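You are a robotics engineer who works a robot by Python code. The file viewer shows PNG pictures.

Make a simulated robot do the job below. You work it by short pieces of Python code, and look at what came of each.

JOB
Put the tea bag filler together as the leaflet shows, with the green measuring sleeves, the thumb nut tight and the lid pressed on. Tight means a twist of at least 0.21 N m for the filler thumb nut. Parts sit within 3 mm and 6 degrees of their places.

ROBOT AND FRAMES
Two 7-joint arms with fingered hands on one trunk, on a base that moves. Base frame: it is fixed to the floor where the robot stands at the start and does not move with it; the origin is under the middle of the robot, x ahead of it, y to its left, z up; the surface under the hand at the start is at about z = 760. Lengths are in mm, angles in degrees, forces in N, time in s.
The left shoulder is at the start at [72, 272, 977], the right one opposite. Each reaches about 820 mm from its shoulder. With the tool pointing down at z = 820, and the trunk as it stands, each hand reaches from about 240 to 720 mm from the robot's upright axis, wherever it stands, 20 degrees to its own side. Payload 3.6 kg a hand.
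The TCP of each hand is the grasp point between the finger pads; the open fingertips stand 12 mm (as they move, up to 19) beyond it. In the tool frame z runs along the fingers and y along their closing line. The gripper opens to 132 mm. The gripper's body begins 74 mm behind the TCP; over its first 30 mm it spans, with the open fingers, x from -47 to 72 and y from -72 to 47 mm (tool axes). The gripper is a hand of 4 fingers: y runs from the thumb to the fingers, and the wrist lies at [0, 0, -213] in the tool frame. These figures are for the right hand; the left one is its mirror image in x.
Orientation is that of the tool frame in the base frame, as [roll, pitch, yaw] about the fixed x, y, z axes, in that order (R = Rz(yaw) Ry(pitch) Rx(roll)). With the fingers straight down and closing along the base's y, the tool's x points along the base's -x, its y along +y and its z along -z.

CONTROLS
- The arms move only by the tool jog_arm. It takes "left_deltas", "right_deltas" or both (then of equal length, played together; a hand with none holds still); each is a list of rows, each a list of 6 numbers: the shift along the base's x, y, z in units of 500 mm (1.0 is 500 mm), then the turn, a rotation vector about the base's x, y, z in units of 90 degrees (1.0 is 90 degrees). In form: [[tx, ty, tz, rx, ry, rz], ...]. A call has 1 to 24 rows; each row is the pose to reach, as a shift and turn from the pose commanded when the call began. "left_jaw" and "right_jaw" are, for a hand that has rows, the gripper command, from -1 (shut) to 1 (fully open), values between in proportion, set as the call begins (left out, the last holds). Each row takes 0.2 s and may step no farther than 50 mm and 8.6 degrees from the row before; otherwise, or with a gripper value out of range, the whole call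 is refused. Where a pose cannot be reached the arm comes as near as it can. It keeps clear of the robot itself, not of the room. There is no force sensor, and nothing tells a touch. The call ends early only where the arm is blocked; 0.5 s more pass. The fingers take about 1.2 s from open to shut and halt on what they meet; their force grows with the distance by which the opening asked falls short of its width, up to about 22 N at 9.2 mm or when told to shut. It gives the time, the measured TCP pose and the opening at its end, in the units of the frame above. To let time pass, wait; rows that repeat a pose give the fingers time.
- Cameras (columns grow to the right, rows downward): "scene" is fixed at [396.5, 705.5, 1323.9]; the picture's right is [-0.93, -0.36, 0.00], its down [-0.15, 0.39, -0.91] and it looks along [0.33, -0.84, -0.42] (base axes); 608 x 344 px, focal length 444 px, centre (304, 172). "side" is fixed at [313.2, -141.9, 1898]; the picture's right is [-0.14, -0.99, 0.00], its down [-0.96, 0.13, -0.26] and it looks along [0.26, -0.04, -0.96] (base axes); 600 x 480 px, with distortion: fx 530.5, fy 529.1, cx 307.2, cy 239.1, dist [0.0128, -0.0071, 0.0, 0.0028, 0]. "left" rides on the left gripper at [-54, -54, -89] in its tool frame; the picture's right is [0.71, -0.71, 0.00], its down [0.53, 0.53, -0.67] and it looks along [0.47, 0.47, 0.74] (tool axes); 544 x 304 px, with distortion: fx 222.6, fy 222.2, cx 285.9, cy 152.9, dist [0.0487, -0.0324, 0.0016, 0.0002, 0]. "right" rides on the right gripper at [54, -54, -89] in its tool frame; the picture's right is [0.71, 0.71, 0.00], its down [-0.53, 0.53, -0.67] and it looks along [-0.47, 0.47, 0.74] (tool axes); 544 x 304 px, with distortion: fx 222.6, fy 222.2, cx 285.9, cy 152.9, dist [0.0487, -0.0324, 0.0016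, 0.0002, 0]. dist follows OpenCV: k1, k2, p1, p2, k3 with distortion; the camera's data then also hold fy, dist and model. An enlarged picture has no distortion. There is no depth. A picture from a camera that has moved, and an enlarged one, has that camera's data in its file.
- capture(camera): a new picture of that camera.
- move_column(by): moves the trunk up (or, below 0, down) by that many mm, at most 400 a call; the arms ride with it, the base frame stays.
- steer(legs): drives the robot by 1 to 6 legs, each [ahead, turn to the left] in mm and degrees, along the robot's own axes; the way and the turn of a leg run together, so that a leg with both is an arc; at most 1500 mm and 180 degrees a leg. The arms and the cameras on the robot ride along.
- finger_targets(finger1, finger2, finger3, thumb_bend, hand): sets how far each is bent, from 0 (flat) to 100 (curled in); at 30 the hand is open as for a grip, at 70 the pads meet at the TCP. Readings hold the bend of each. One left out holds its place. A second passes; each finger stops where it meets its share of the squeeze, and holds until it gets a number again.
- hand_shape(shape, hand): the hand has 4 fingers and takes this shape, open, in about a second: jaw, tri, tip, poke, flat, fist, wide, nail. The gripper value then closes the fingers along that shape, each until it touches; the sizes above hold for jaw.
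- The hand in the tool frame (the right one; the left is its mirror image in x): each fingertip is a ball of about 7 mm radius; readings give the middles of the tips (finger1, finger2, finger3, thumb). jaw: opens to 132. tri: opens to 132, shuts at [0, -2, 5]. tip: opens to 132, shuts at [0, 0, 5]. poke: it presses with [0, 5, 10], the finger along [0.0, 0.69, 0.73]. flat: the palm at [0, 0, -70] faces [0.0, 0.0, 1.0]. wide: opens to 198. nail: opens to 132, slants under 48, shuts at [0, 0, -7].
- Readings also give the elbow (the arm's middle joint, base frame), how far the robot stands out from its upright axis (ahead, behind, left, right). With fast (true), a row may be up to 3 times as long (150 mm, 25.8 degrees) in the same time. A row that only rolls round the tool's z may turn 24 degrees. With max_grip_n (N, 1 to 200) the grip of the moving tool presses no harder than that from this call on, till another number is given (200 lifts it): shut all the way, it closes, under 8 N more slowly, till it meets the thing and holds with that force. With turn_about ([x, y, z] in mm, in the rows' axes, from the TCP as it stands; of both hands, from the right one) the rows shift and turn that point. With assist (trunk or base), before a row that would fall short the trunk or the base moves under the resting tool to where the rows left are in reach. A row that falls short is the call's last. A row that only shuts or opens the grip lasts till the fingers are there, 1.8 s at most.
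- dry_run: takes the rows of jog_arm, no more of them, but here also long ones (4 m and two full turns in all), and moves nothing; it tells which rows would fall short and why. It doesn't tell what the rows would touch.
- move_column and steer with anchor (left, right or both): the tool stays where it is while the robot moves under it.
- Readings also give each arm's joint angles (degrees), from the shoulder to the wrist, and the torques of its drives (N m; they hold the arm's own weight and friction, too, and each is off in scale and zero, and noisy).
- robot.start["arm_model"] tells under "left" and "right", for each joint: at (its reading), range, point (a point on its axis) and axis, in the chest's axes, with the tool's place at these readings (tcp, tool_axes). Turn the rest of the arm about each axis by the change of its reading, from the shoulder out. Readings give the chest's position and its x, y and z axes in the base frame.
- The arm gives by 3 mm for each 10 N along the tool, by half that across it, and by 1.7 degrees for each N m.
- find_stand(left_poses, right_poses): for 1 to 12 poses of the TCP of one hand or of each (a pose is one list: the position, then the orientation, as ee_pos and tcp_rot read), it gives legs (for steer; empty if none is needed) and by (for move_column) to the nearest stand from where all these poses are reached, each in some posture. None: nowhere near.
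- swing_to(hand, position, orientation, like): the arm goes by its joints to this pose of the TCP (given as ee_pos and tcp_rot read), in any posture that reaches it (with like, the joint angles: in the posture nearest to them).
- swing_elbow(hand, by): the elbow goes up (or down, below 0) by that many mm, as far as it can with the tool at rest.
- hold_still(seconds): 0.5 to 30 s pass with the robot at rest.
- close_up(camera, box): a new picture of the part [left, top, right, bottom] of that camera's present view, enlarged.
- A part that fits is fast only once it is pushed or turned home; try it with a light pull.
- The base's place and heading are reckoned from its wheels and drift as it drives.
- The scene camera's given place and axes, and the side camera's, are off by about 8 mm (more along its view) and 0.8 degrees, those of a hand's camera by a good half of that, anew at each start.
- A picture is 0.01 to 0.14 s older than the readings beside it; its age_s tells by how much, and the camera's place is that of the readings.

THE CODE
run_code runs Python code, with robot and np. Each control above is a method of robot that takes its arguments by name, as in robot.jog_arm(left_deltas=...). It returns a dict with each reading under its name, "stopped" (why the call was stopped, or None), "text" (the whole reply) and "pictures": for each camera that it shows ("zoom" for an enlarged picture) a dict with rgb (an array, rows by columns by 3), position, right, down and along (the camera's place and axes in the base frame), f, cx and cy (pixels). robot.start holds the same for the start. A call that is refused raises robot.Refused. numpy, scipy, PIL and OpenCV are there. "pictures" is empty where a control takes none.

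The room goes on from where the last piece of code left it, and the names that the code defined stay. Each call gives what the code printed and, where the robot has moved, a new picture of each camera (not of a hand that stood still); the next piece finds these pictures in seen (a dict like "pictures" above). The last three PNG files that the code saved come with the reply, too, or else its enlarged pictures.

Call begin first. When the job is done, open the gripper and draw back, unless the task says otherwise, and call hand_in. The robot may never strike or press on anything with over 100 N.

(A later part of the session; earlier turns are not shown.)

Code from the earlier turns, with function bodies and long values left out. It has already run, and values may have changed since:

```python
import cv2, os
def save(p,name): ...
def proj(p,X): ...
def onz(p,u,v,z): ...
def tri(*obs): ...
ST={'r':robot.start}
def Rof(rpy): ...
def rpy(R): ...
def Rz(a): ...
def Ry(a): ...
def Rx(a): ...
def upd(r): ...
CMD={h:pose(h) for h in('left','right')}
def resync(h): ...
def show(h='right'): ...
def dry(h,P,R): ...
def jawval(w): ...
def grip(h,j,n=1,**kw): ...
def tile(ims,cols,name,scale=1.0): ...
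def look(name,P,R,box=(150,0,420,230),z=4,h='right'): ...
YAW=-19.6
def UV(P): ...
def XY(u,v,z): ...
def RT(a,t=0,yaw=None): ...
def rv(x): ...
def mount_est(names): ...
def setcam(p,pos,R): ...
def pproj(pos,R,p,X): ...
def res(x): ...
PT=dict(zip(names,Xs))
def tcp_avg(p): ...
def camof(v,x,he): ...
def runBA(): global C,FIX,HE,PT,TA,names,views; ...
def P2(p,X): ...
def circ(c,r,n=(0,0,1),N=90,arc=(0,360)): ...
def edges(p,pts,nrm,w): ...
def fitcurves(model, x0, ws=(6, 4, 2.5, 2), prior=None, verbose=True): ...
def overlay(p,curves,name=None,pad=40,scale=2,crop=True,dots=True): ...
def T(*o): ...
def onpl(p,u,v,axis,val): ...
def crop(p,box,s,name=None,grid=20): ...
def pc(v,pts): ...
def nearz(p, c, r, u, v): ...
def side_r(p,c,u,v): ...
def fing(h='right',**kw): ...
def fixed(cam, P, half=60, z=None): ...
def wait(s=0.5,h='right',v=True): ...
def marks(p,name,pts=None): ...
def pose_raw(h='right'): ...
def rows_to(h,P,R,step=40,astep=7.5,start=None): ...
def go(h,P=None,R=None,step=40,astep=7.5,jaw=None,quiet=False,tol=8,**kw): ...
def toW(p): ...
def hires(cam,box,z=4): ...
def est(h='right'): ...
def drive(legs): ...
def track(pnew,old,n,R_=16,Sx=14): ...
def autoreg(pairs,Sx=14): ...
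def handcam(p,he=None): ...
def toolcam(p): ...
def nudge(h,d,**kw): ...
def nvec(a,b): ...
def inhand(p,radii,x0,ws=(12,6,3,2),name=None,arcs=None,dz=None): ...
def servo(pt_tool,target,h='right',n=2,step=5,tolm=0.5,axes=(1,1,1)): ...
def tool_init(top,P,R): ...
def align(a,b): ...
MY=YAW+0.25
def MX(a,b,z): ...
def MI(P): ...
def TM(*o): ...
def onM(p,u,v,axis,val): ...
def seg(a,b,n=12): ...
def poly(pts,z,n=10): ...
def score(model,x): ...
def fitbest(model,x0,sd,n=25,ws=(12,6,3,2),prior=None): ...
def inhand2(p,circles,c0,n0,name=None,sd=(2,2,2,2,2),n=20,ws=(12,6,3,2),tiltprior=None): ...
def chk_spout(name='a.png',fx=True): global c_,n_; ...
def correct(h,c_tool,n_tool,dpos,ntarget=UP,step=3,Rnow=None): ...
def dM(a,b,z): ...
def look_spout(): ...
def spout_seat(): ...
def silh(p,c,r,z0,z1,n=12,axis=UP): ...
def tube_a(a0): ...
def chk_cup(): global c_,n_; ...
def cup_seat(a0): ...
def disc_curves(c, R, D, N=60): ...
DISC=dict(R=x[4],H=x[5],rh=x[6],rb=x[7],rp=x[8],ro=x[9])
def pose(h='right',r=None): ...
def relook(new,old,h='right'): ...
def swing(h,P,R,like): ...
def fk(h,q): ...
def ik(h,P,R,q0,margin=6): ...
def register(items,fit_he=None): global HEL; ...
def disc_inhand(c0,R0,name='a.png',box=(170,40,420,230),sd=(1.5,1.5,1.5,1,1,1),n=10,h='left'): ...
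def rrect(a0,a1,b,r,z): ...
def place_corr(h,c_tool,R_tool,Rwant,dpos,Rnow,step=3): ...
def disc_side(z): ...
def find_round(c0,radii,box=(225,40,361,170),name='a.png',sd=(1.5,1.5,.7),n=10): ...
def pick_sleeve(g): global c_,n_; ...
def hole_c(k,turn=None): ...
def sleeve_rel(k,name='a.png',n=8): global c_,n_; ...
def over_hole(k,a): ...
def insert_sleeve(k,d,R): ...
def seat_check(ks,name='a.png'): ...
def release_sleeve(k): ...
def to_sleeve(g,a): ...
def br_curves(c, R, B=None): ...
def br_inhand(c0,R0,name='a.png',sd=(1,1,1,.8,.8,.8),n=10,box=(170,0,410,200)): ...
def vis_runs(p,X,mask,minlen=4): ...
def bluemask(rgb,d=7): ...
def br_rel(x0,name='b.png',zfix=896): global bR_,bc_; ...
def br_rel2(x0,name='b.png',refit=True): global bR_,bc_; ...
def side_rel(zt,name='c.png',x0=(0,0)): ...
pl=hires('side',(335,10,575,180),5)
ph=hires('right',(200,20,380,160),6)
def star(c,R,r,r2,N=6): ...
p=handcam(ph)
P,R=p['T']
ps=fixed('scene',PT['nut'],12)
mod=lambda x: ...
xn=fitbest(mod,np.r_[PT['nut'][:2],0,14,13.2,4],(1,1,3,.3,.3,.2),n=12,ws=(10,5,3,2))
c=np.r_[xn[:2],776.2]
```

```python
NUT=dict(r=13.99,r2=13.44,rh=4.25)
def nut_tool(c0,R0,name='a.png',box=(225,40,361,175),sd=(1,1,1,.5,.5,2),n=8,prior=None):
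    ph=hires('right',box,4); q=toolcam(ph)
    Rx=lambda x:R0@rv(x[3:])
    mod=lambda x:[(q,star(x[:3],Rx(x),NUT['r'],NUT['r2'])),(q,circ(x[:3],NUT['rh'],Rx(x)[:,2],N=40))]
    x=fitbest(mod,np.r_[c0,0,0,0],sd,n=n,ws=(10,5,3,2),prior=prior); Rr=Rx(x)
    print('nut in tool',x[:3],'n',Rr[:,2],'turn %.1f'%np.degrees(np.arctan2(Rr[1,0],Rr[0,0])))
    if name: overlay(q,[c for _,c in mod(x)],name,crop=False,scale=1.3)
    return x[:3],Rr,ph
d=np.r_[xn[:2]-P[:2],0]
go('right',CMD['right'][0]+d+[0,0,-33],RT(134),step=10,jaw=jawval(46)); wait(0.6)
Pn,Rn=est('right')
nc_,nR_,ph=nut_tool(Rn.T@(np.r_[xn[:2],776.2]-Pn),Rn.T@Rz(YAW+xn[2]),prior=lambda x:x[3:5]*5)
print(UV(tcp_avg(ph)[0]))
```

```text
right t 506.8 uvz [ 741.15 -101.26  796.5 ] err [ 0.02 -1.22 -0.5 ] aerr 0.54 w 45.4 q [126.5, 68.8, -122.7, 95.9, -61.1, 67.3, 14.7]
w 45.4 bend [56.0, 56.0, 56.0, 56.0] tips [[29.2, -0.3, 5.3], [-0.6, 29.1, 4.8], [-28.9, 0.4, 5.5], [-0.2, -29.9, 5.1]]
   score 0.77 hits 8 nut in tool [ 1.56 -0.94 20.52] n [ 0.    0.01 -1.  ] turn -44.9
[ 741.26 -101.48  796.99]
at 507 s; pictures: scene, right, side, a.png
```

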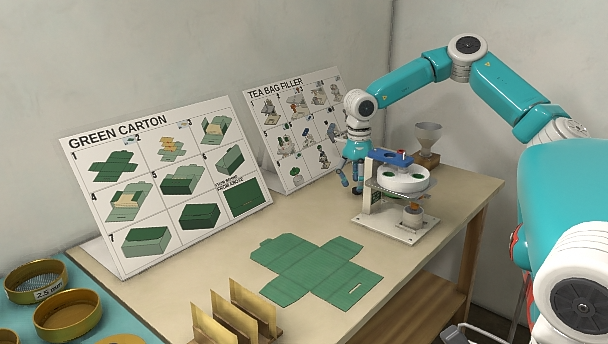

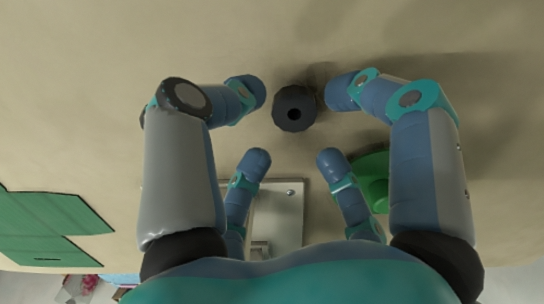

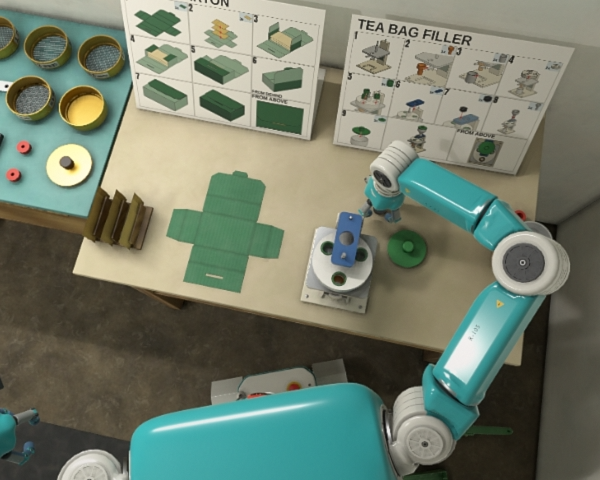

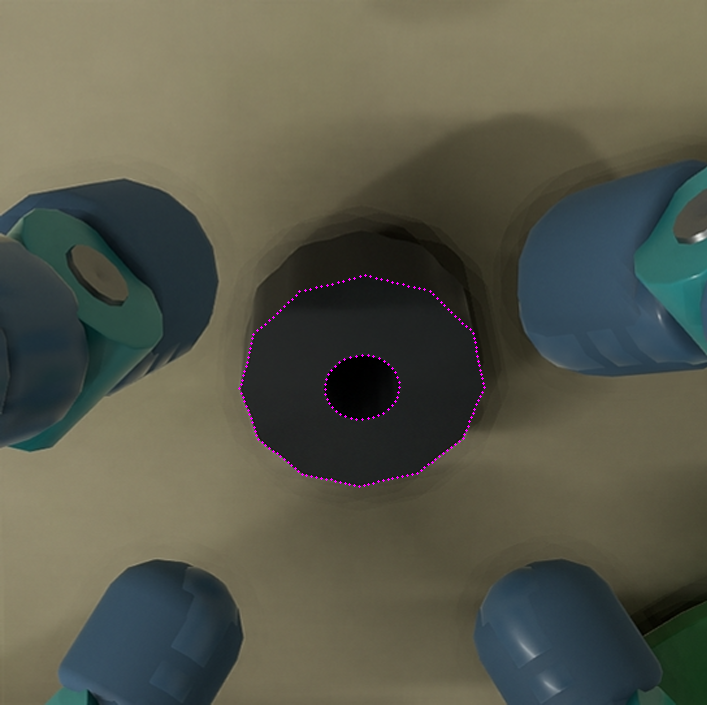

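```python
Rn=tcp_avg(ph)[1]; d=Rn@nc_; print(UV(d))
nudge('right',[d[0],d[1],-8],step=4); nudge('right',[0,0,-12],step=3); wait(0.6)
nc_,nR_,ph=nut_tool(np.array([0,0,0.5]),nR_,prior=lambda x:x[3:5]*5,name='b.png')
grip('right',-1,max_grip_n=8); wait(1.0,v=True)
nc_,nR_,ph=nut_tool(np.array([0,0,nc_[2]]),nR_)
```

```text
[  1.65  -0.64 -20.52]
right t 508.3 uvz [ 742.54 -101.3   789.4 ] err [-0.24 -0.62  0.4 ] aerr 0.41 w 45.4 q [125.4, 68.6, -122.7, 95.7, -61.4, 66.3, 14.5]
right t 509.6 uvz [ 742.86 -101.62  777.5 ] err [ 0.08 -0.93  0.5 ] aerr 0.41 w 45.4 q [124.1, 68.2, -122.9, 96.0, -62.2, 64.8, 14.8]
w 45.4 bend [56.0, 56.0, 56.0, 56.0] tips [[29.2, -0.3, 5.3], [-0.6, 29.1, 4.8], [-28.9, 0.4, 5.5], [-0.2, -29.9, 5.1]]
   score 0.77 hits 7 nut in tool [-0.09 -0.14  0.76] n [ 0.    0.01 -1.  ] turn -45.1
right width 24.6 bend [62.0, 63.0, 64.0, 63.0] tips [[20.4, -0.3, 5.7], [-0.2, 18.9, 4.9], [-16.8, -0.2, 4.9], [-0.2, -16.6, 5.1]]
w 25.2 bend [62.0, 63.0, 64.0, 62.0] tips [[20.4, -0.3, 5.7], [-0.2, 18.9, 4.9], [-16.8, -0.2, 4.9], [0.1, -17.1, 4.2]]
   score 0.71 hits 3 nut in tool [ 2.24  0.59 -0.23] n [ 0.02  0.03 -1.  ] turn -45.2
at 512 s; pictures: scene, right, side, b.png, a.png
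```

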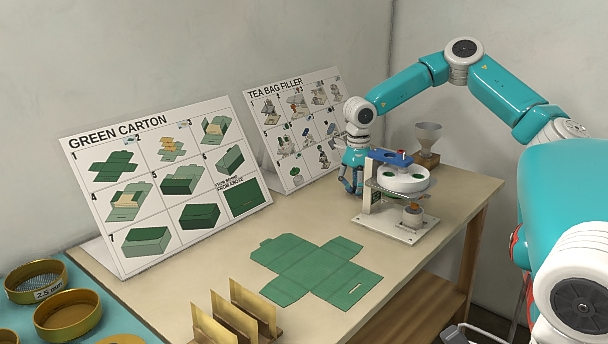

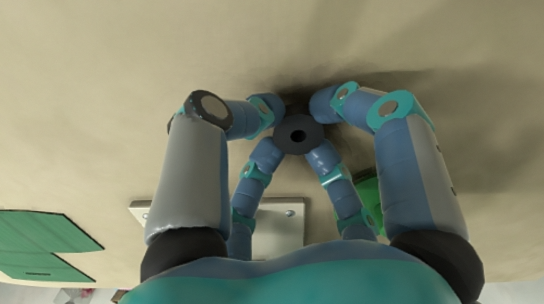

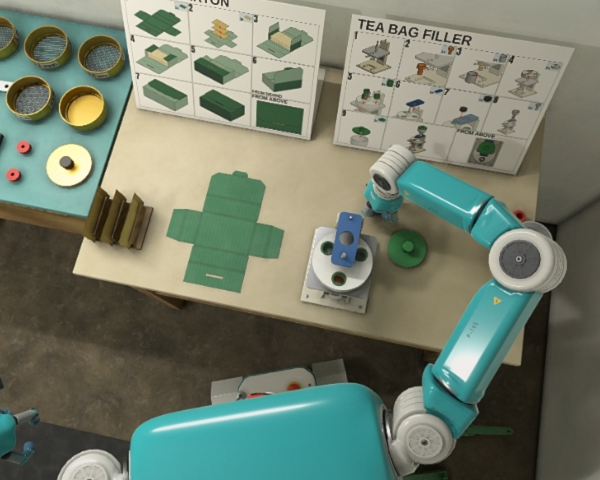

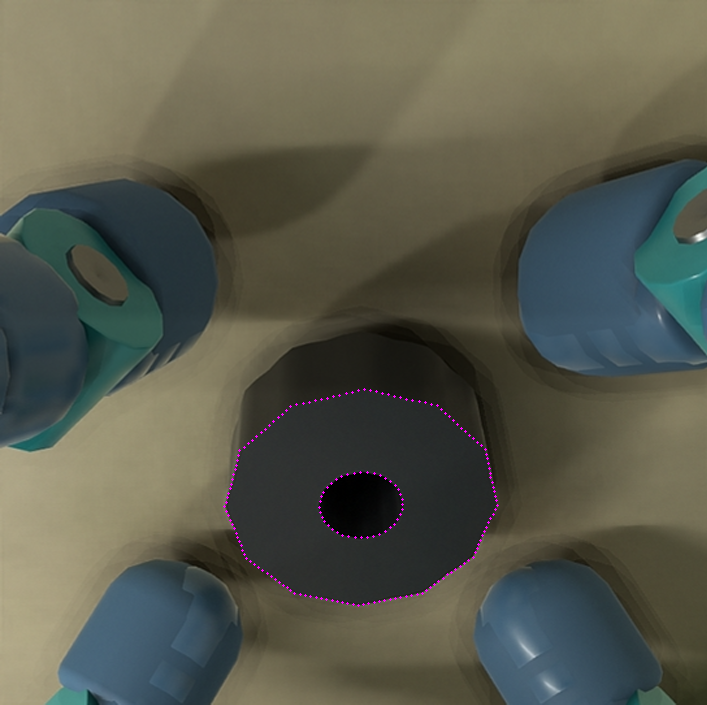

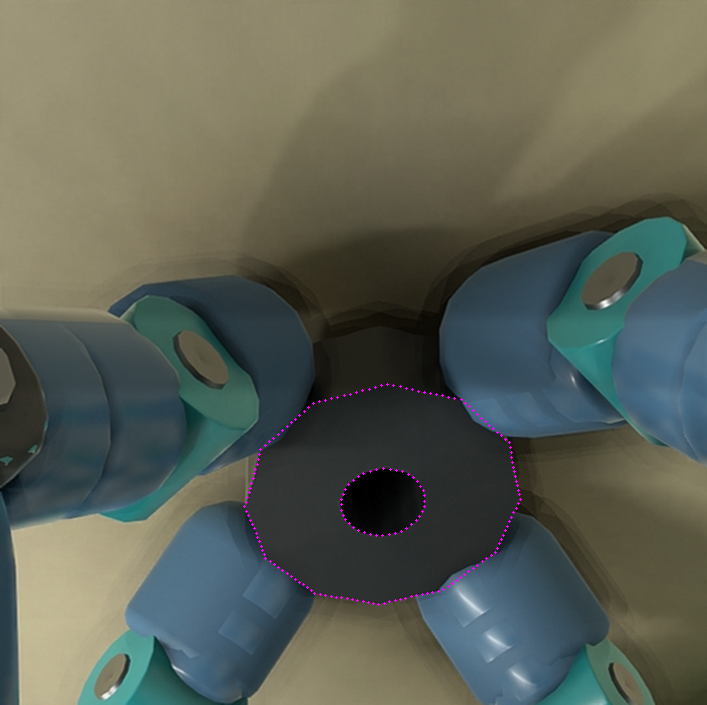

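```python
nudge('right',[0,0,12],step=4); nudge('right',[0,0,30],step=10); wait(0.6,v=True)
nc_,nR_,ph=nut_tool(nc_,nR_,sd=(.5,.5,.5,1,1,1))
P,R=tcp_avg(ph); ps=fixed('scene',P,12); 
overlay(ps,[star(P+R@nc_,R@nR_,14,13.4,1),star(P+R@(nc_-11*nR_[:,2]),R@nR_,14,13.4,1),circ(P+R@(nc_-16*nR_[:,2]),9,R@nR_[:,2],N=24)],'b.png',crop=True,scale=5)
```

```text
right t 513.5 uvz [ 742.24 -101.94  789.5 ] err [-0.54 -1.26  0.5 ] aerr 0.41 w 25.2 q [125.2, 68.6, -122.3, 95.6, -61.6, 66.5, 14.5]
right t 514.6 uvz [ 743.08 -101.33  820.3 ] err [ 0.3  -0.65  1.3 ] aerr 0.41 w 25.3 q [127.8, 69.7, -120.8, 94.5, -60.1, 70.9, 13.7]
w 25.3 bend [63.0, 63.0, 64.0, 62.0] tips [[18.4, -0.6, 5.3], [-0.1, 19.4, 3.5], [-16.8, -0.2, 4.9], [0.0, -18.1, 5.0]]
   score 0.71 hits 8 nut in tool [ 2.05  0.24 -0.25] n [ 0.    0.01 -1.  ] turn -45.3
at 515 s; pictures: scene, right, side, a.png, b.png
```

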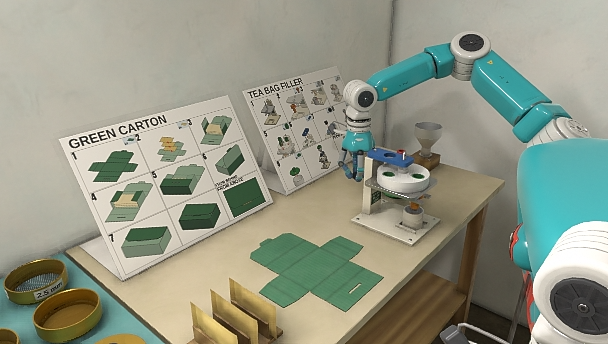

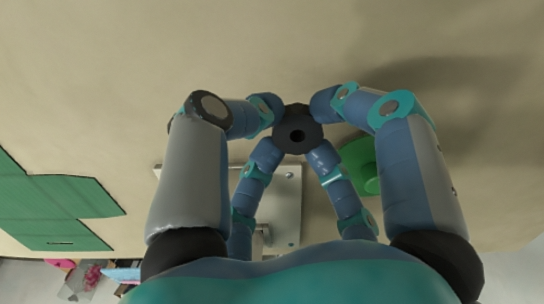

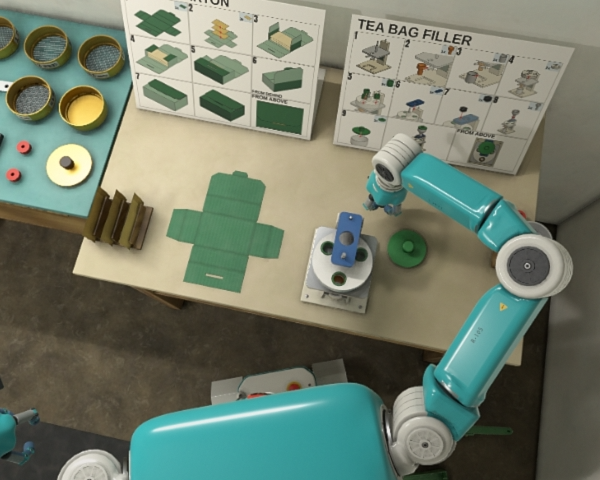

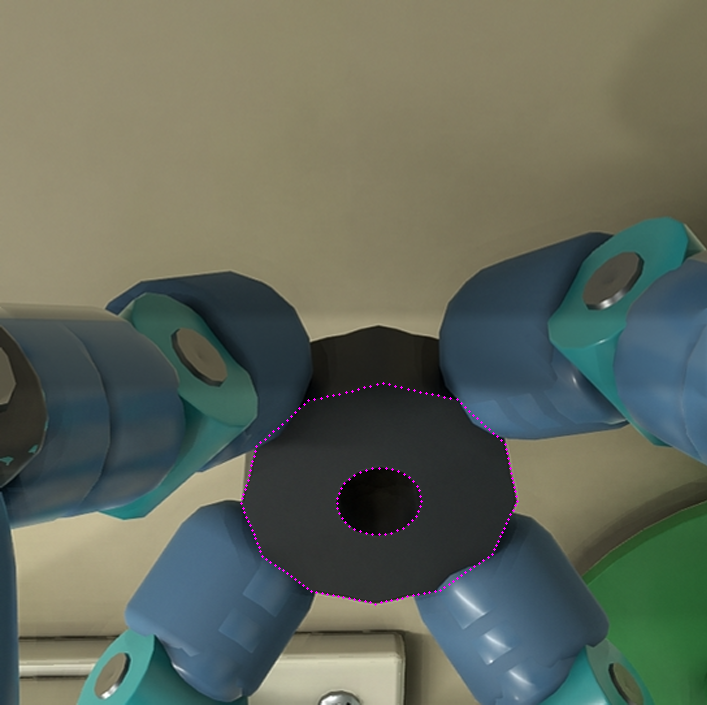

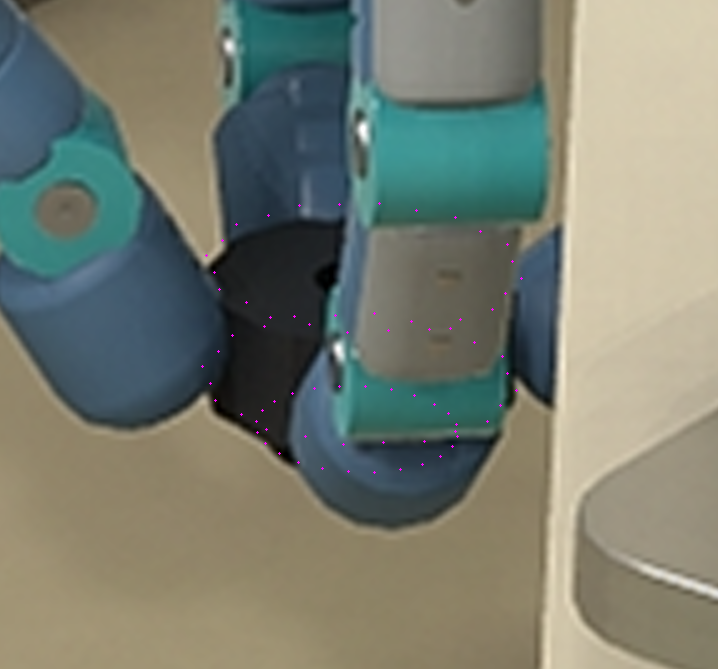

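```python
P=CMD['right'][0]; go('right',[P[0],P[1],995],step=25)
go('right',MX(0,0,990),RT(135),step=25)
for a in (200,260,310): print(a, dry('right',MX(0,0,990),RT(a)))
```

```text
right t 517.3 uvz [ 742.22 -100.68  995.5 ] err [-0.56  0.01  0.5 ] aerr 0.41 w 25.5 q [141.3, 67.3, -115.8, 77.4, -51.7, 94.9, 7.0]
right t 519.4 uvz [577.6  -43.08 991.5 ] err [-0.1  -2.41  1.5 ] aerr 0.22 w 25.4 q [154.4, 69.1, -112.8, 109.1, -43.6, 86.3, 34.2]
200 every row is in reach
right fingertips at the last pose, as now bent (base frame): [[550.0, -230.0, 987.0], [532.0, -248.0, 987.0], [514.0, -230.0, 985.0], [531.0, -212.0, 985.0]]
260 every row is in reach
right fingertips at the last pose, as now bent (base frame): [[541.0, -213.0, 987.0], [547.0, -239.0, 987.0], [523.0, -245.0, 985.0], [516.0, -221.0, 985.0]]
310 every row is in reach
right fingertips at the last pose, as now bent (base frame): [[525.0, -212.0, 987.0], [548.0, -224.0, 987.0], [537.0, -246.0, 985.0], [515.0, -236.0, 985.0]]
at 519 s; pictures: scene, right, side
```

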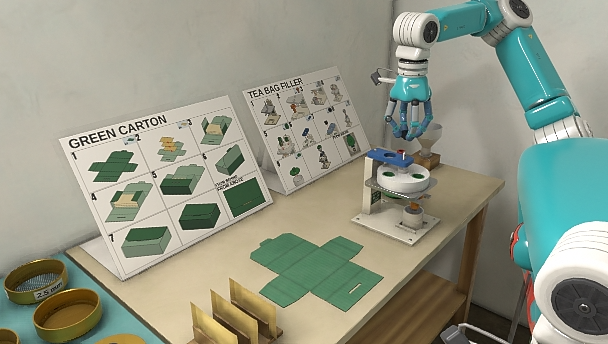

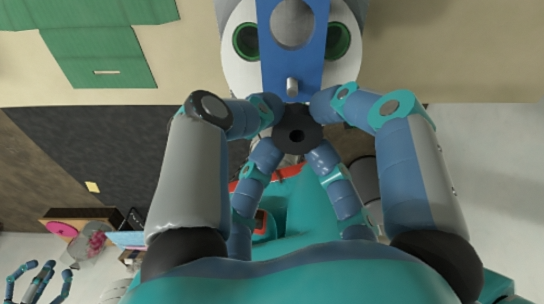

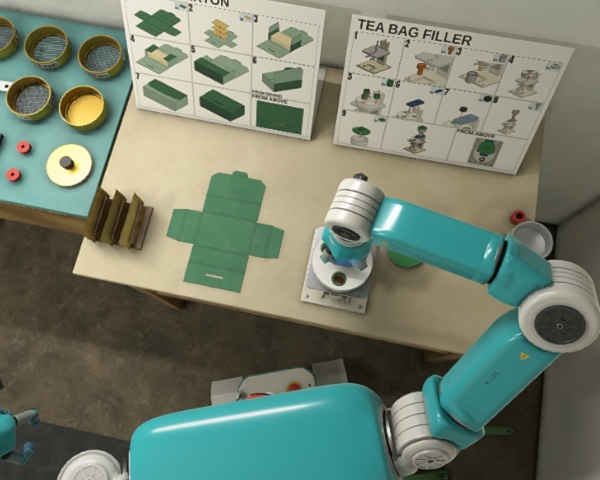

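```python
go('right',MX(0,0,990),RT(225),astep=8)
go('right',MX(0,0,990),RT(315),astep=8)
R=RT(315); go('right',MX(0,0,969)-R@nc_*[1,1,0]-XY(0.3,-1.5,0)+XY(0,0,0),R,step=7); wait(0.6,v=True)
nc_,nR_,ph=nut_tool(nc_,nR_,sd=(.5,.5,.5,1,1,1),name=None)
ph=hires('right',(190,0,400,190),4); p=handcam(ph); P,R=p['T']; print('nut',MI(P+R@nc_))
overlay(p,br_curves(MX(0,0,926.5),Rz(MY))+disc_curves(MX(0,0,896),Rz(MY+60),DISC)+[circ(MX(0,0,944.3),3.9,N=20)],'a.png',crop=False,scale=1.3)
ps=fixed('scene',MX(0,0,945),12); save(ps['rgb'],'b.png')
```

```text
right t 522.3 uvz [578.17 -43.2  991.2 ] err [ 0.47 -2.53  1.2 ] aerr 0.51 w 24.6 q [141.3, 71.3, -95.1, 109.7, -49.5, 93.1, -49.0]
right t 525.2 uvz [578.67 -42.5  990.5 ] err [ 0.97 -1.83  0.5 ] aerr 0.34 w 24.3 q [129.3, 71.4, -79.2, 109.7, -53.3, 99.2, -134.2]
right t 526.5 uvz [578.12 -41.52 969.3 ] err [-0.57 -0.74  0.3 ] aerr 0.31 w 24.4 q [127.1, 71.8, -79.5, 112.6, -55.1, 96.7, -133.1]
w 24.2 bend [63.0, 63.0, 64.0, 63.0] tips [[19.2, 0.1, 4.6], [-0.7, 18.1, 5.2], [-16.8, -0.2, 4.9], [0.0, -18.1, 5.0]]
   score 0.73 hits 8 nut in tool [ 1.94  0.06 -0.19] n [-0.01  0.01 -1.  ] turn -45.2
nut [ -0.62   0.07 969.98]
at 527 s; pictures: scene, right, side, a.png, b.png
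```

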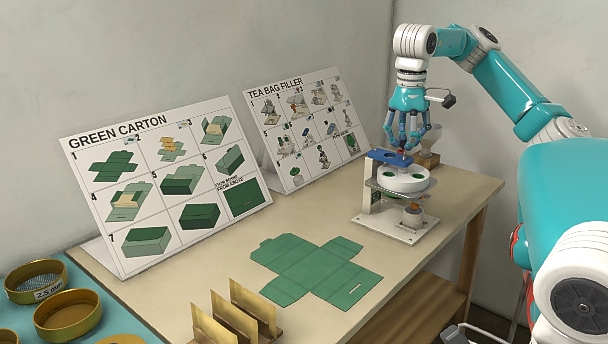

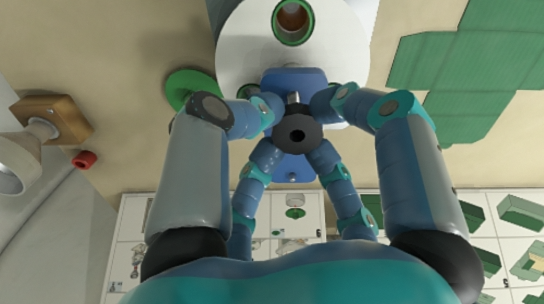

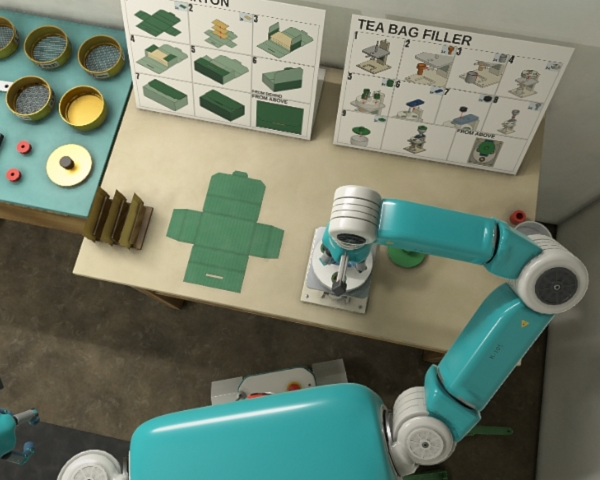

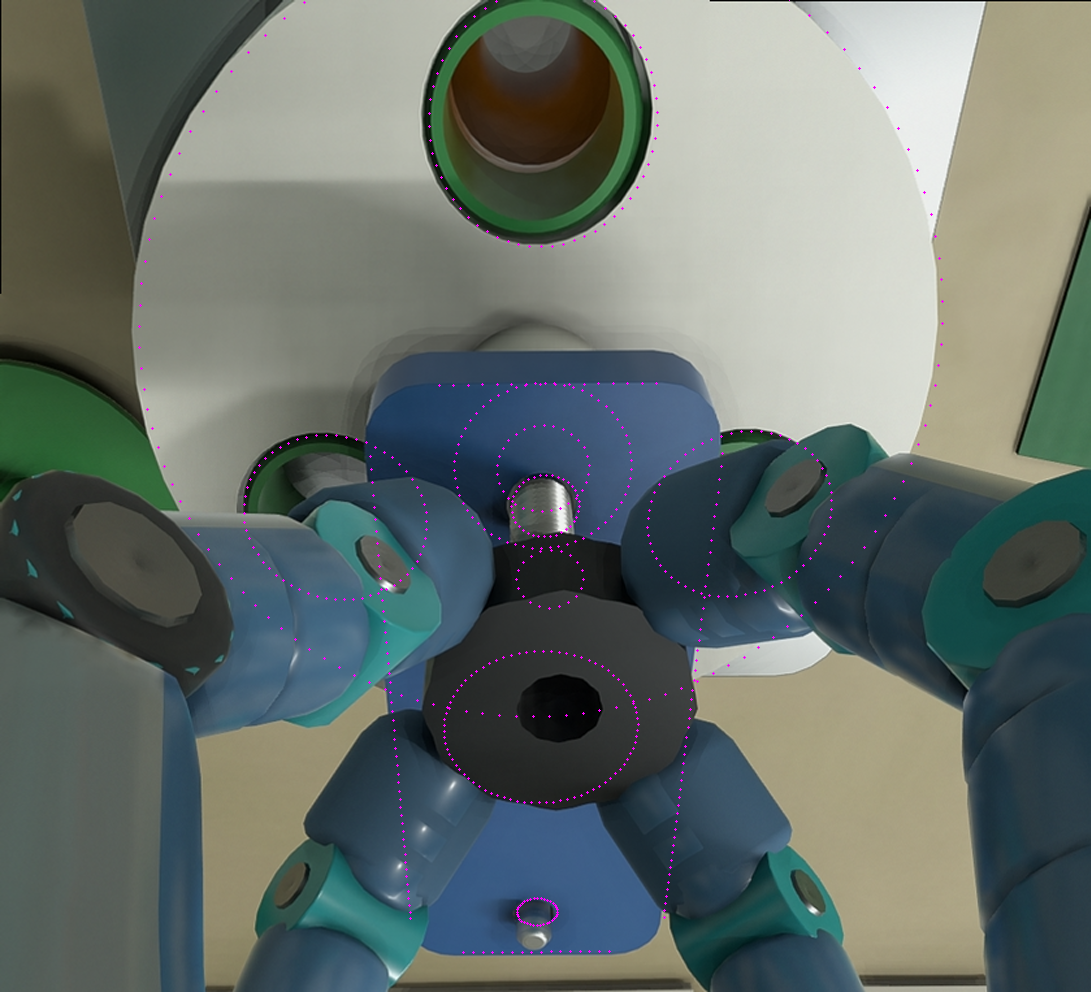

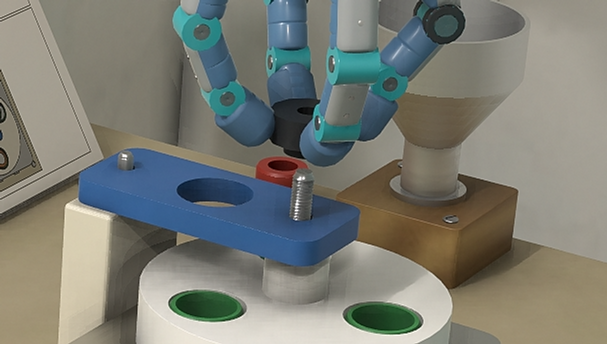

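```python
def nut_rel(x0=None,name='a.png',n=8,box=(190,0,400,190),refit=True):
    global nc_,nR_
    if refit: nc_,nR_,_=nut_tool(nc_,nR_,sd=(.4,.4,.4,.7,.7,1),name=None,n=5)
    ph=hires('right',box,4); p=handcam(ph); P,R=p['T']
    x0=np.array([0,0,896,0,0,0.]) if x0 is None else x0
    RR=lambda x:Rz(MY)@rv(np.array([x[4],x[5],0]))
    def full(x):
        d=disc_curves(MX(*x[:3]),RR(x)@Rz(60+x[3]),DISC,N=120); return [d[0]]+d[3:]
    f=cv2.GaussianBlur(p['rgb'],(5,5),0).astype(int)
    m=bluemask(p['rgb'],9)|(cv2.dilate(cv2.erode((f.max(2)<70).astype(np.uint8),np.ones((17,17),np.uint8)),np.ones((35,35),np.uint8))>0)
    runs=[vis_runs(p,X,m) for X in full(x0)]
    mod=lambda x:[(p,X[r]) for X,rr in zip(full(x),runs) for r in rr]
    x=fitbest(mod,x0,(.9,.9,.5,.3,.2,.2),n=n,ws=(10,5,2),prior=lambda x:np.array([(x[2]-896)*2,x[3]*3,x[4]*4,x[5]*4]))
    Rm=RR(x); O=MX(*x[:3]); L=lambda X:Rm.T@(X-O)+[0,0,896]; W=lambda a,b,z:O+Rm@np.array([a,b,z-896.])
    nn=Rm.T@R@nR_[:,2]; top=L(P+R@nc_); bot=top-16*nn
    print('\ndisc',x,'nut top',top,'bottom',bot,'tilt',nn[:2]*57.3)
    if name: overlay(p,[c for _,c in mod(x)]+br_curves(W(0,0,926.4),Rm)+[circ(W(0,0,z),3.9,N=24) for z in (930,944)]+[star(P+R@nc_,R@nR_,14,13.44,2)],name,crop=False,scale=1.2)
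    return x,bot,Rm@nn,R
xd,bot,nn,Rn=nut_rel()
```

```text
   score 0.74 hits 5 nut in tool [ 1.92  0.07 -0.16] n [-0.01  0.   -1.  ] turn -45.3
   score 0.81 hits 7 
disc [ -0.43  -0.9  896.31  -0.16   0.     0.09] nut top [ -0.29   0.97 969.64] bottom [ -0.34   1.05 953.64] tilt [ 0.18 -0.28]
at 527 s; pictures: a.png
```

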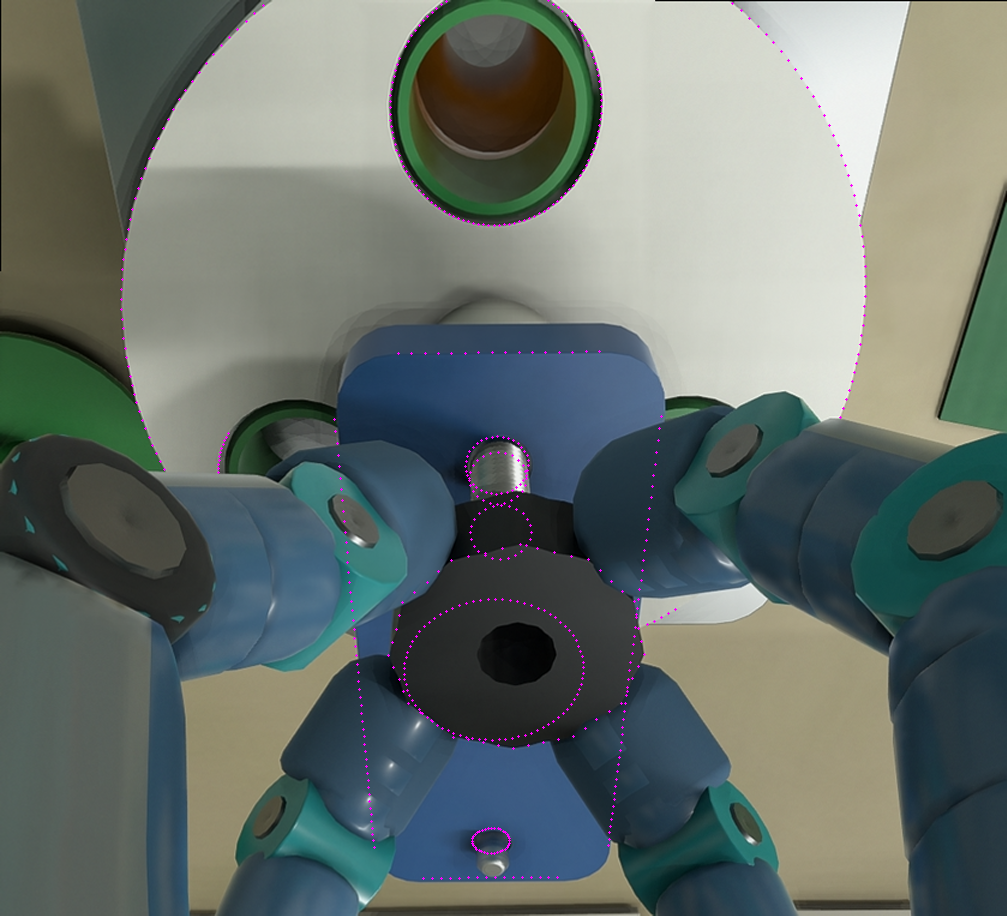

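```python
nudge('right',dM(0.3,-1.1,-7.3),step=2); wait(0.6)
xd,bot,nn,Rn=nut_rel(xd)
```

```text
right t 528.4 uvz [579.58 -44.19 962.6 ] err [ 0.59 -2.31  0.9 ] aerr 0.31 w 24.7 q [126.3, 72.2, -79.6, 113.7, -55.7, 95.9, -133.0]
w 24.2 bend [63.0, 63.0, 64.0, 63.0] tips [[19.2, 0.1, 4.6], [-0.7, 18.1, 5.2], [-16.8, -0.2, 4.9], [0.0, -18.1, 5.0]]
   score 0.71 hits 5 nut in tool [ 1.99  0.08 -0.09] n [-0.  0. -1.] turn -45.2
   score 0.80 hits 8 
disc [  0.36  -1.32 895.71  -0.19  -0.03   0.02] nut top [  0.    -0.9  962.63] bottom [  0.03  -0.85 946.63] tilt [-0.1  -0.17]
at 529 s; pictures: scene, right, side, a.png
```

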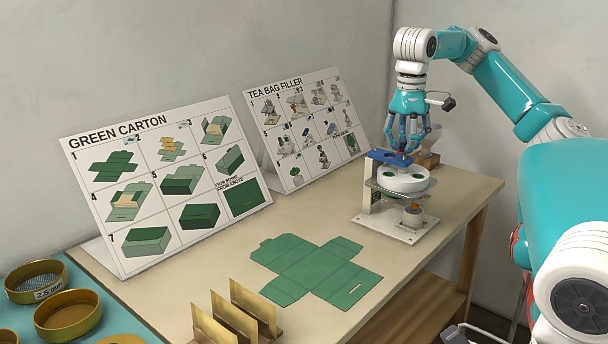

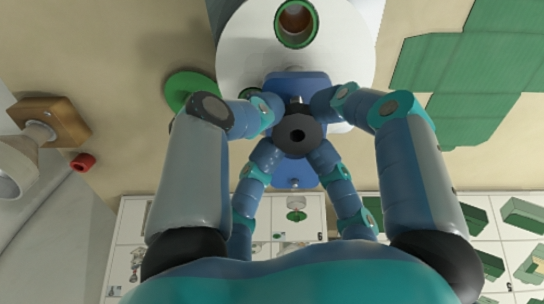

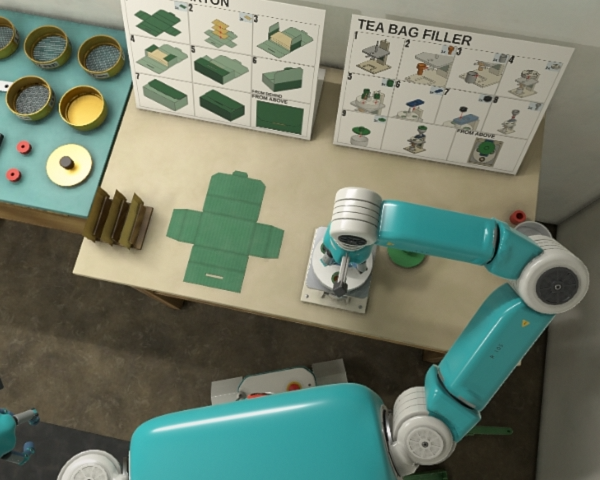

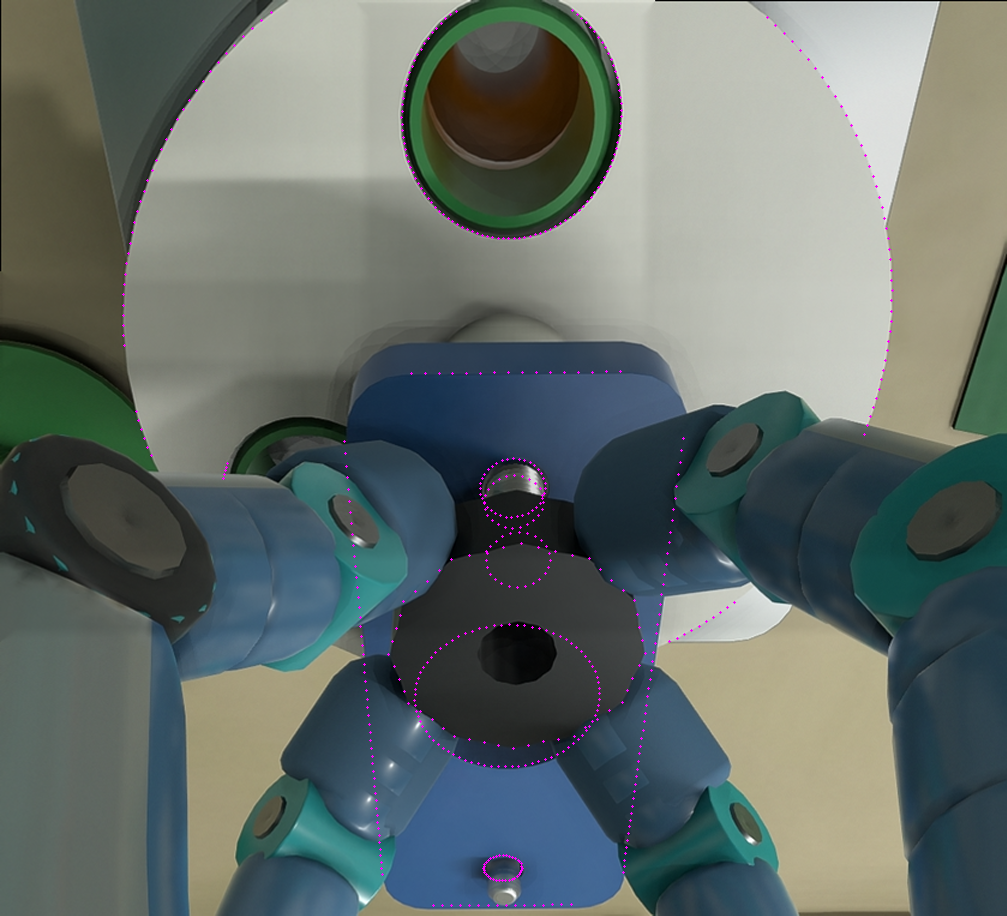

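```python
nudge('right',dM(0,0.75,-1),step=2); wait(0.6)
xd,bot,nn,Rn=nut_rel(xd); print(ST['r']['right_joint torques'])
```

```text
right t 529.7 uvz [579.2  -44.32 960.6 ] err [ 0.22 -3.19 -0.1 ] aerr 0.31 w 24.1 q [126.1, 72.1, -79.6, 113.8, -55.9, 95.7, -132.9]
w 24.7 bend [63.0, 63.0, 64.0, 63.0] tips [[19.2, 0.1, 4.6], [-0.7, 18.1, 5.2], [-16.8, -0.2, 4.9], [0.0, -18.1, 5.0]]
   score 0.71 hits 5 nut in tool [ 1.88  0.14 -0.1 ] n [-0.01  0.01 -1.  ] turn -45.3
   score 0.77 hits 7 
disc [  0.06  -1.36 895.63  -0.12  -0.06  -0.02] nut top [  0.28  -0.42 961.14] bottom [  0.21  -0.34 945.14] tilt [ 0.24 -0.28]
[12.23, 0.55, 3.88, -2.21, 0.12, -0.01, -0.01]
at 530 s; pictures: scene, side, a.png
```

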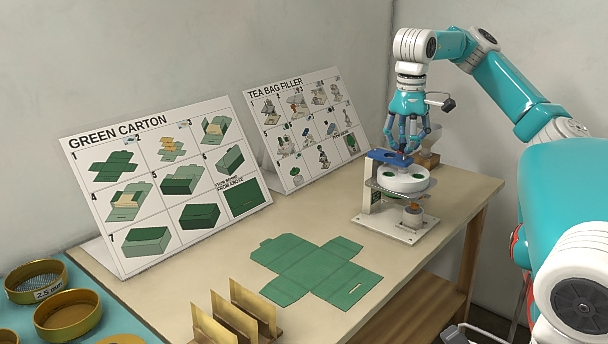

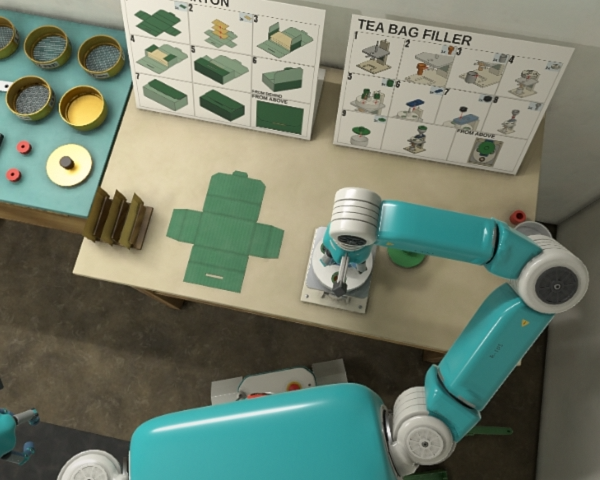

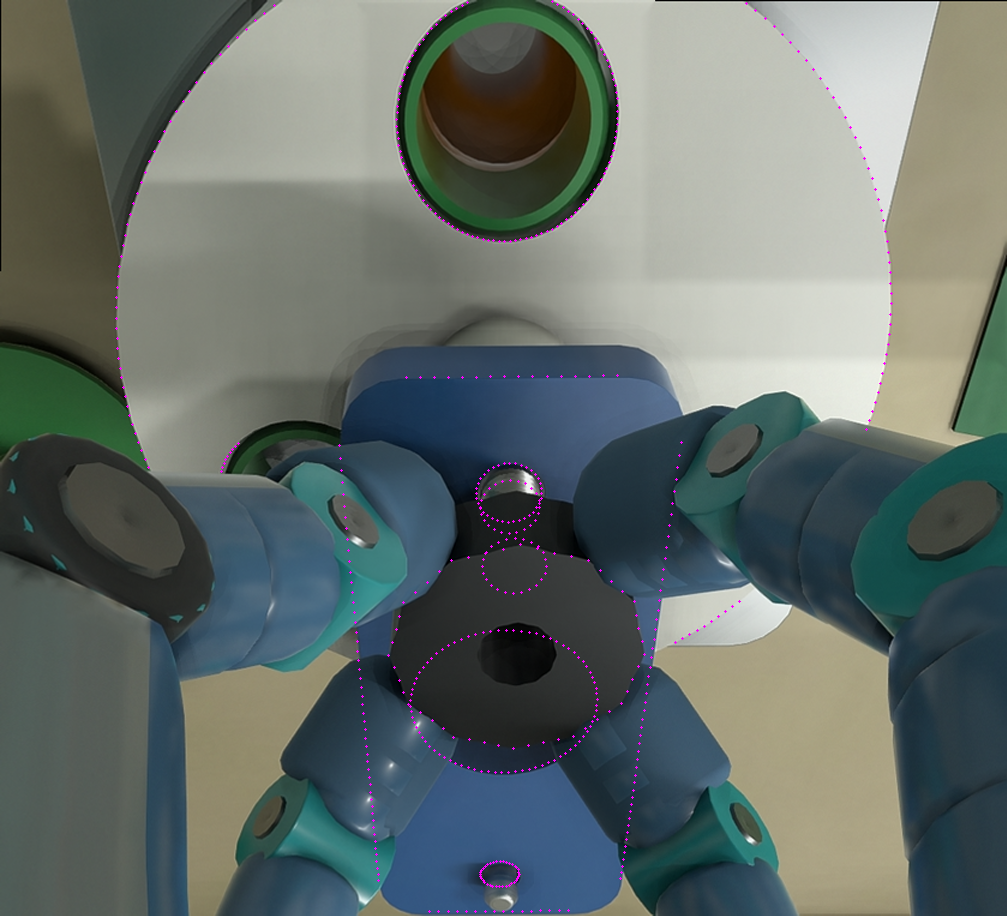

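```python
nudge('right',dM(-0.1,0.1,0),quiet=True)
for i in range(6):
    z0=bot[2]; zt=nc_[2]
    nudge('right',[0,0,-2],step=1,quiet=True); wait(0.5,v=False)
    xd,bot,nn,Rn=nut_rel(xd,n=4); print('cmd z',CMD['right'][0][2],ST['r']['right_joint torques'])
    if z0-bot[2]<1.0 or nc_[2]<zt-0.5: break
ps=fixed('scene',MX(0,0,945),12); save(ps['rgb'],'b.png')
```

```text
score 0.69 hits 5 nut in tool [ 2.    0.07 -0.02] n [-0. -0. -1.] turn -45.3
   score 0.77 hits 3 
disc [  0.33  -0.22 895.94  -0.1    0.03   0.05] nut top [  0.28   0.55 959.93] bottom [  0.37   0.63 943.93] tilt [-0.32 -0.32]
cmd z 958.7 [12.32, 0.69, 3.9, -2.2, 0.11, -0.01, -0.01]
   score 0.70 hits 5 nut in tool [ 1.9   0.11 -0.01] n [-0.01  0.   -1.  ] turn -45.4
   score 0.75 hits 4 
disc [  0.21  -1.5  895.52  -0.12  -0.1   -0.01] nut top [  0.07  -0.24 958.1 ] bottom [  0.02  -0.05 942.1 ] tilt [ 0.19 -0.7 ]
cmd z 956.7 [12.0, 0.24, 3.91, -2.21, 0.12, -0.02, -0.02]
   score 0.74 hits 5 nut in tool [ 1.9   0.16 -0.04] n [-0.01  0.01 -1.  ] turn -45.3
   score 0.73 hits 4 
disc [ -0.3   -0.65 896.29  -0.06  -0.13  -0.01] nut top [  0.    -0.31 955.56] bottom [ -0.12  -0.14 939.56] tilt [ 0.41 -0.61]
cmd z 954.7 [12.4, 0.82, 3.91, -2.22, 0.12, -0.01, -0.02]
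   score 0.74 hits 5 nut in tool [1.97 0.16 0.02] n [-0.01 -0.01 -1.  ] turn -45.2
   score 0.80 hits 4 
disc [  0.37  -1.18 896.04  -0.07  -0.24  -0.09] nut top [ -0.52  -0.5  952.94] bottom [ -0.49  -0.19 936.94] tilt [-0.1 -1.1]
cmd z 952.7 [12.24, 0.75, 3.93, -2.16, 0.12, -0.02, -0.02]
   score 0.74 hits 5 nut in tool [1.96 0.31 0.  ] n [-0.01 -0.   -1.  ] turn -45.2
   score 0.80 hits 4 
disc [  0.11  -0.28 896.12  -0.08  -0.22  -0.13] nut top [ -0.28  -0.58 951.35] bottom [ -0.3   -0.37 935.35] tilt [ 0.07 -0.76]
cmd z 950.7 [12.38, 0.84, 3.87, -2.06, 0.15, 0.01, 0.0]
   score 0.68 hits 5 nut in tool [ 1.91  0.2  -0.01] n [-0.    0.01 -1.  ] turn -45.1
   score 0.78 hits 4 
disc [  0.48  -1.09 896.11  -0.09  -0.2   -0.11] nut top [ -0.02   0.01 948.34] bottom [ -0.05   0.07 932.34] tilt [ 0.08 -0.23]
cmd z 948.7 [12.61, 0.79, 4.22, -2.1, 0.21, -0.02, -0.02]
at 539 s; pictures: scene, right, side, a.png, b.png
```

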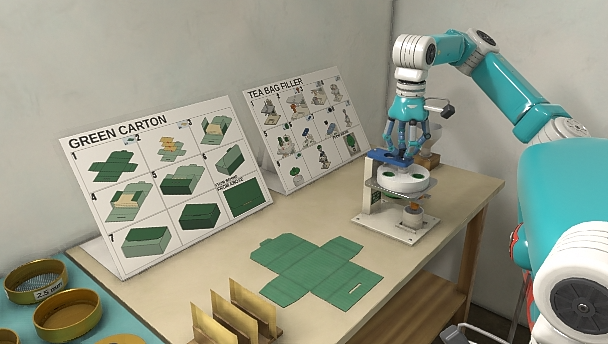

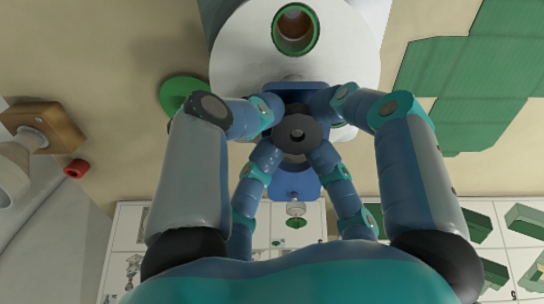

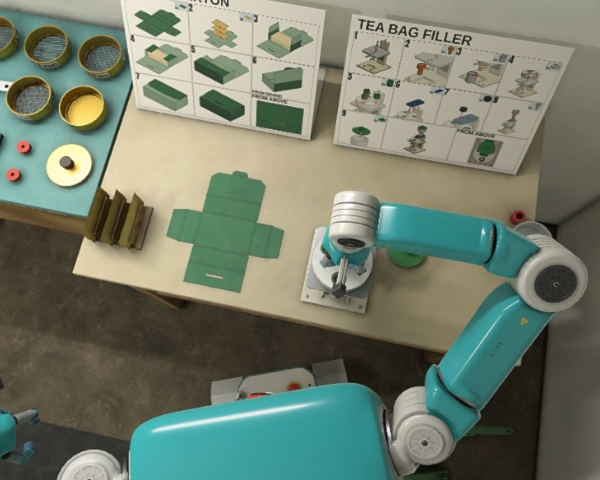

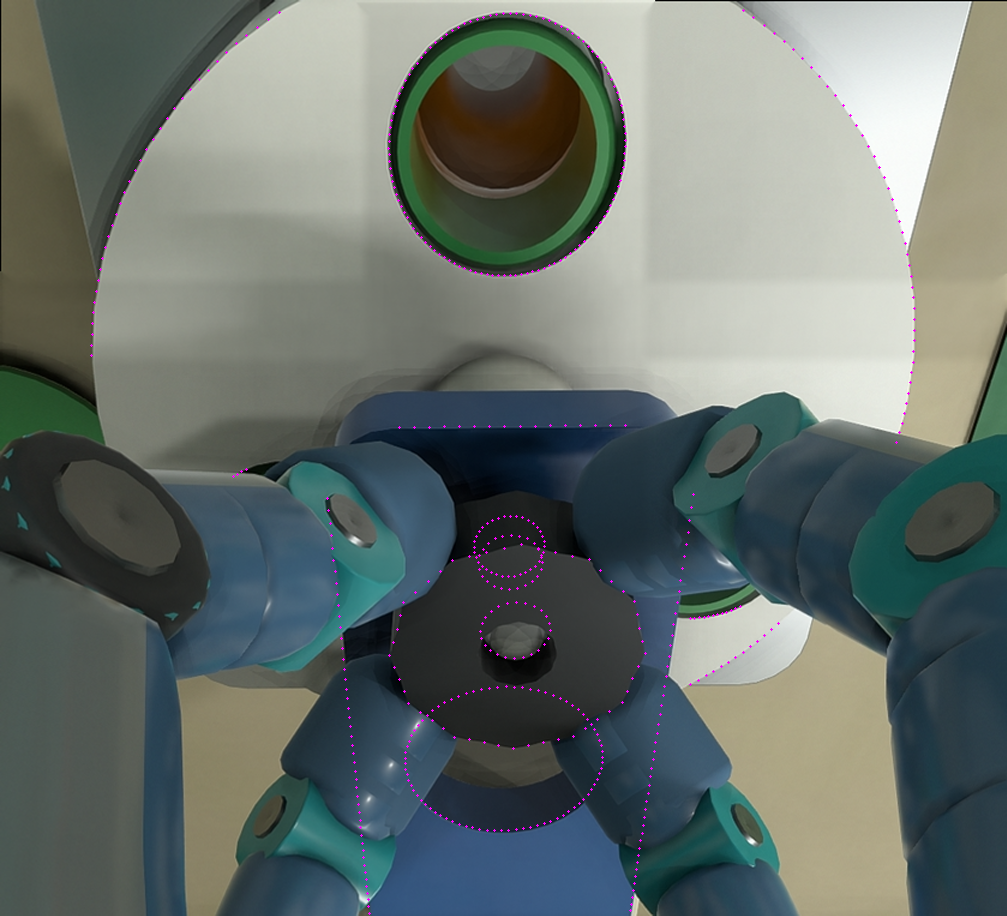

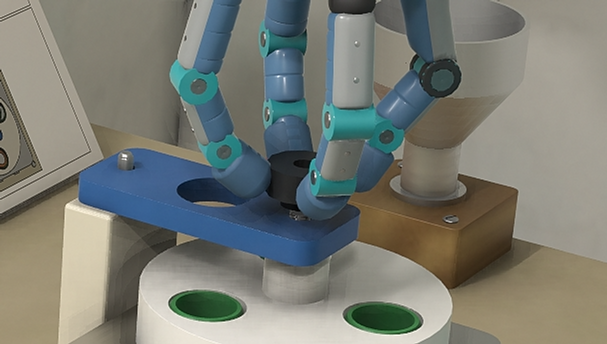

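```python
for i in range(7):
    nudge('right',[0,0,-1],step=1,quiet=True); wait(0.5,v=False)
    xd,bot,nn,Rn=nut_rel(xd,n=4); print('cmd z',CMD['right'][0][2],ST['r']['right_joint torques'])
    if bot[2]+16-CMD['right'][0][2]>1.2 or nc_[2]<-0.5: break
ps=fixed('scene',MX(0,0,945),12); save(ps['rgb'],'b.png')
```

```text
score 0.68 hits 5 nut in tool [ 1.8   0.48 -0.05] n [ 0.    0.01 -1.  ] turn -45.1
   score 0.74 hits 4 
disc [  0.41  -1.09 896.05  -0.09  -0.17  -0.12] nut top [  0.05   0.05 948.29] bottom [  0.03   0.07 932.29] tilt [ 0.07 -0.06]
cmd z 947.7 [12.27, 0.35, 4.0, -1.98, 0.34, 0.06, -0.03]
   score 0.72 hits 5 nut in tool [ 2.16  0.06 -0.33] n [-0.    0.01 -1.  ] turn -45.2
   score 0.75 hits 4 
disc [  0.43  -1.11 896.09  -0.08  -0.3   -0.16] nut top [  0.06  -0.09 948.28] bottom [  0.02  -0.   932.28] tilt [ 0.14 -0.31]
cmd z 946.7 [11.13, 0.75, 3.34, -1.96, -0.01, 0.13, -0.02]
at 542 s; pictures: scene, side, a.png, b.png
```

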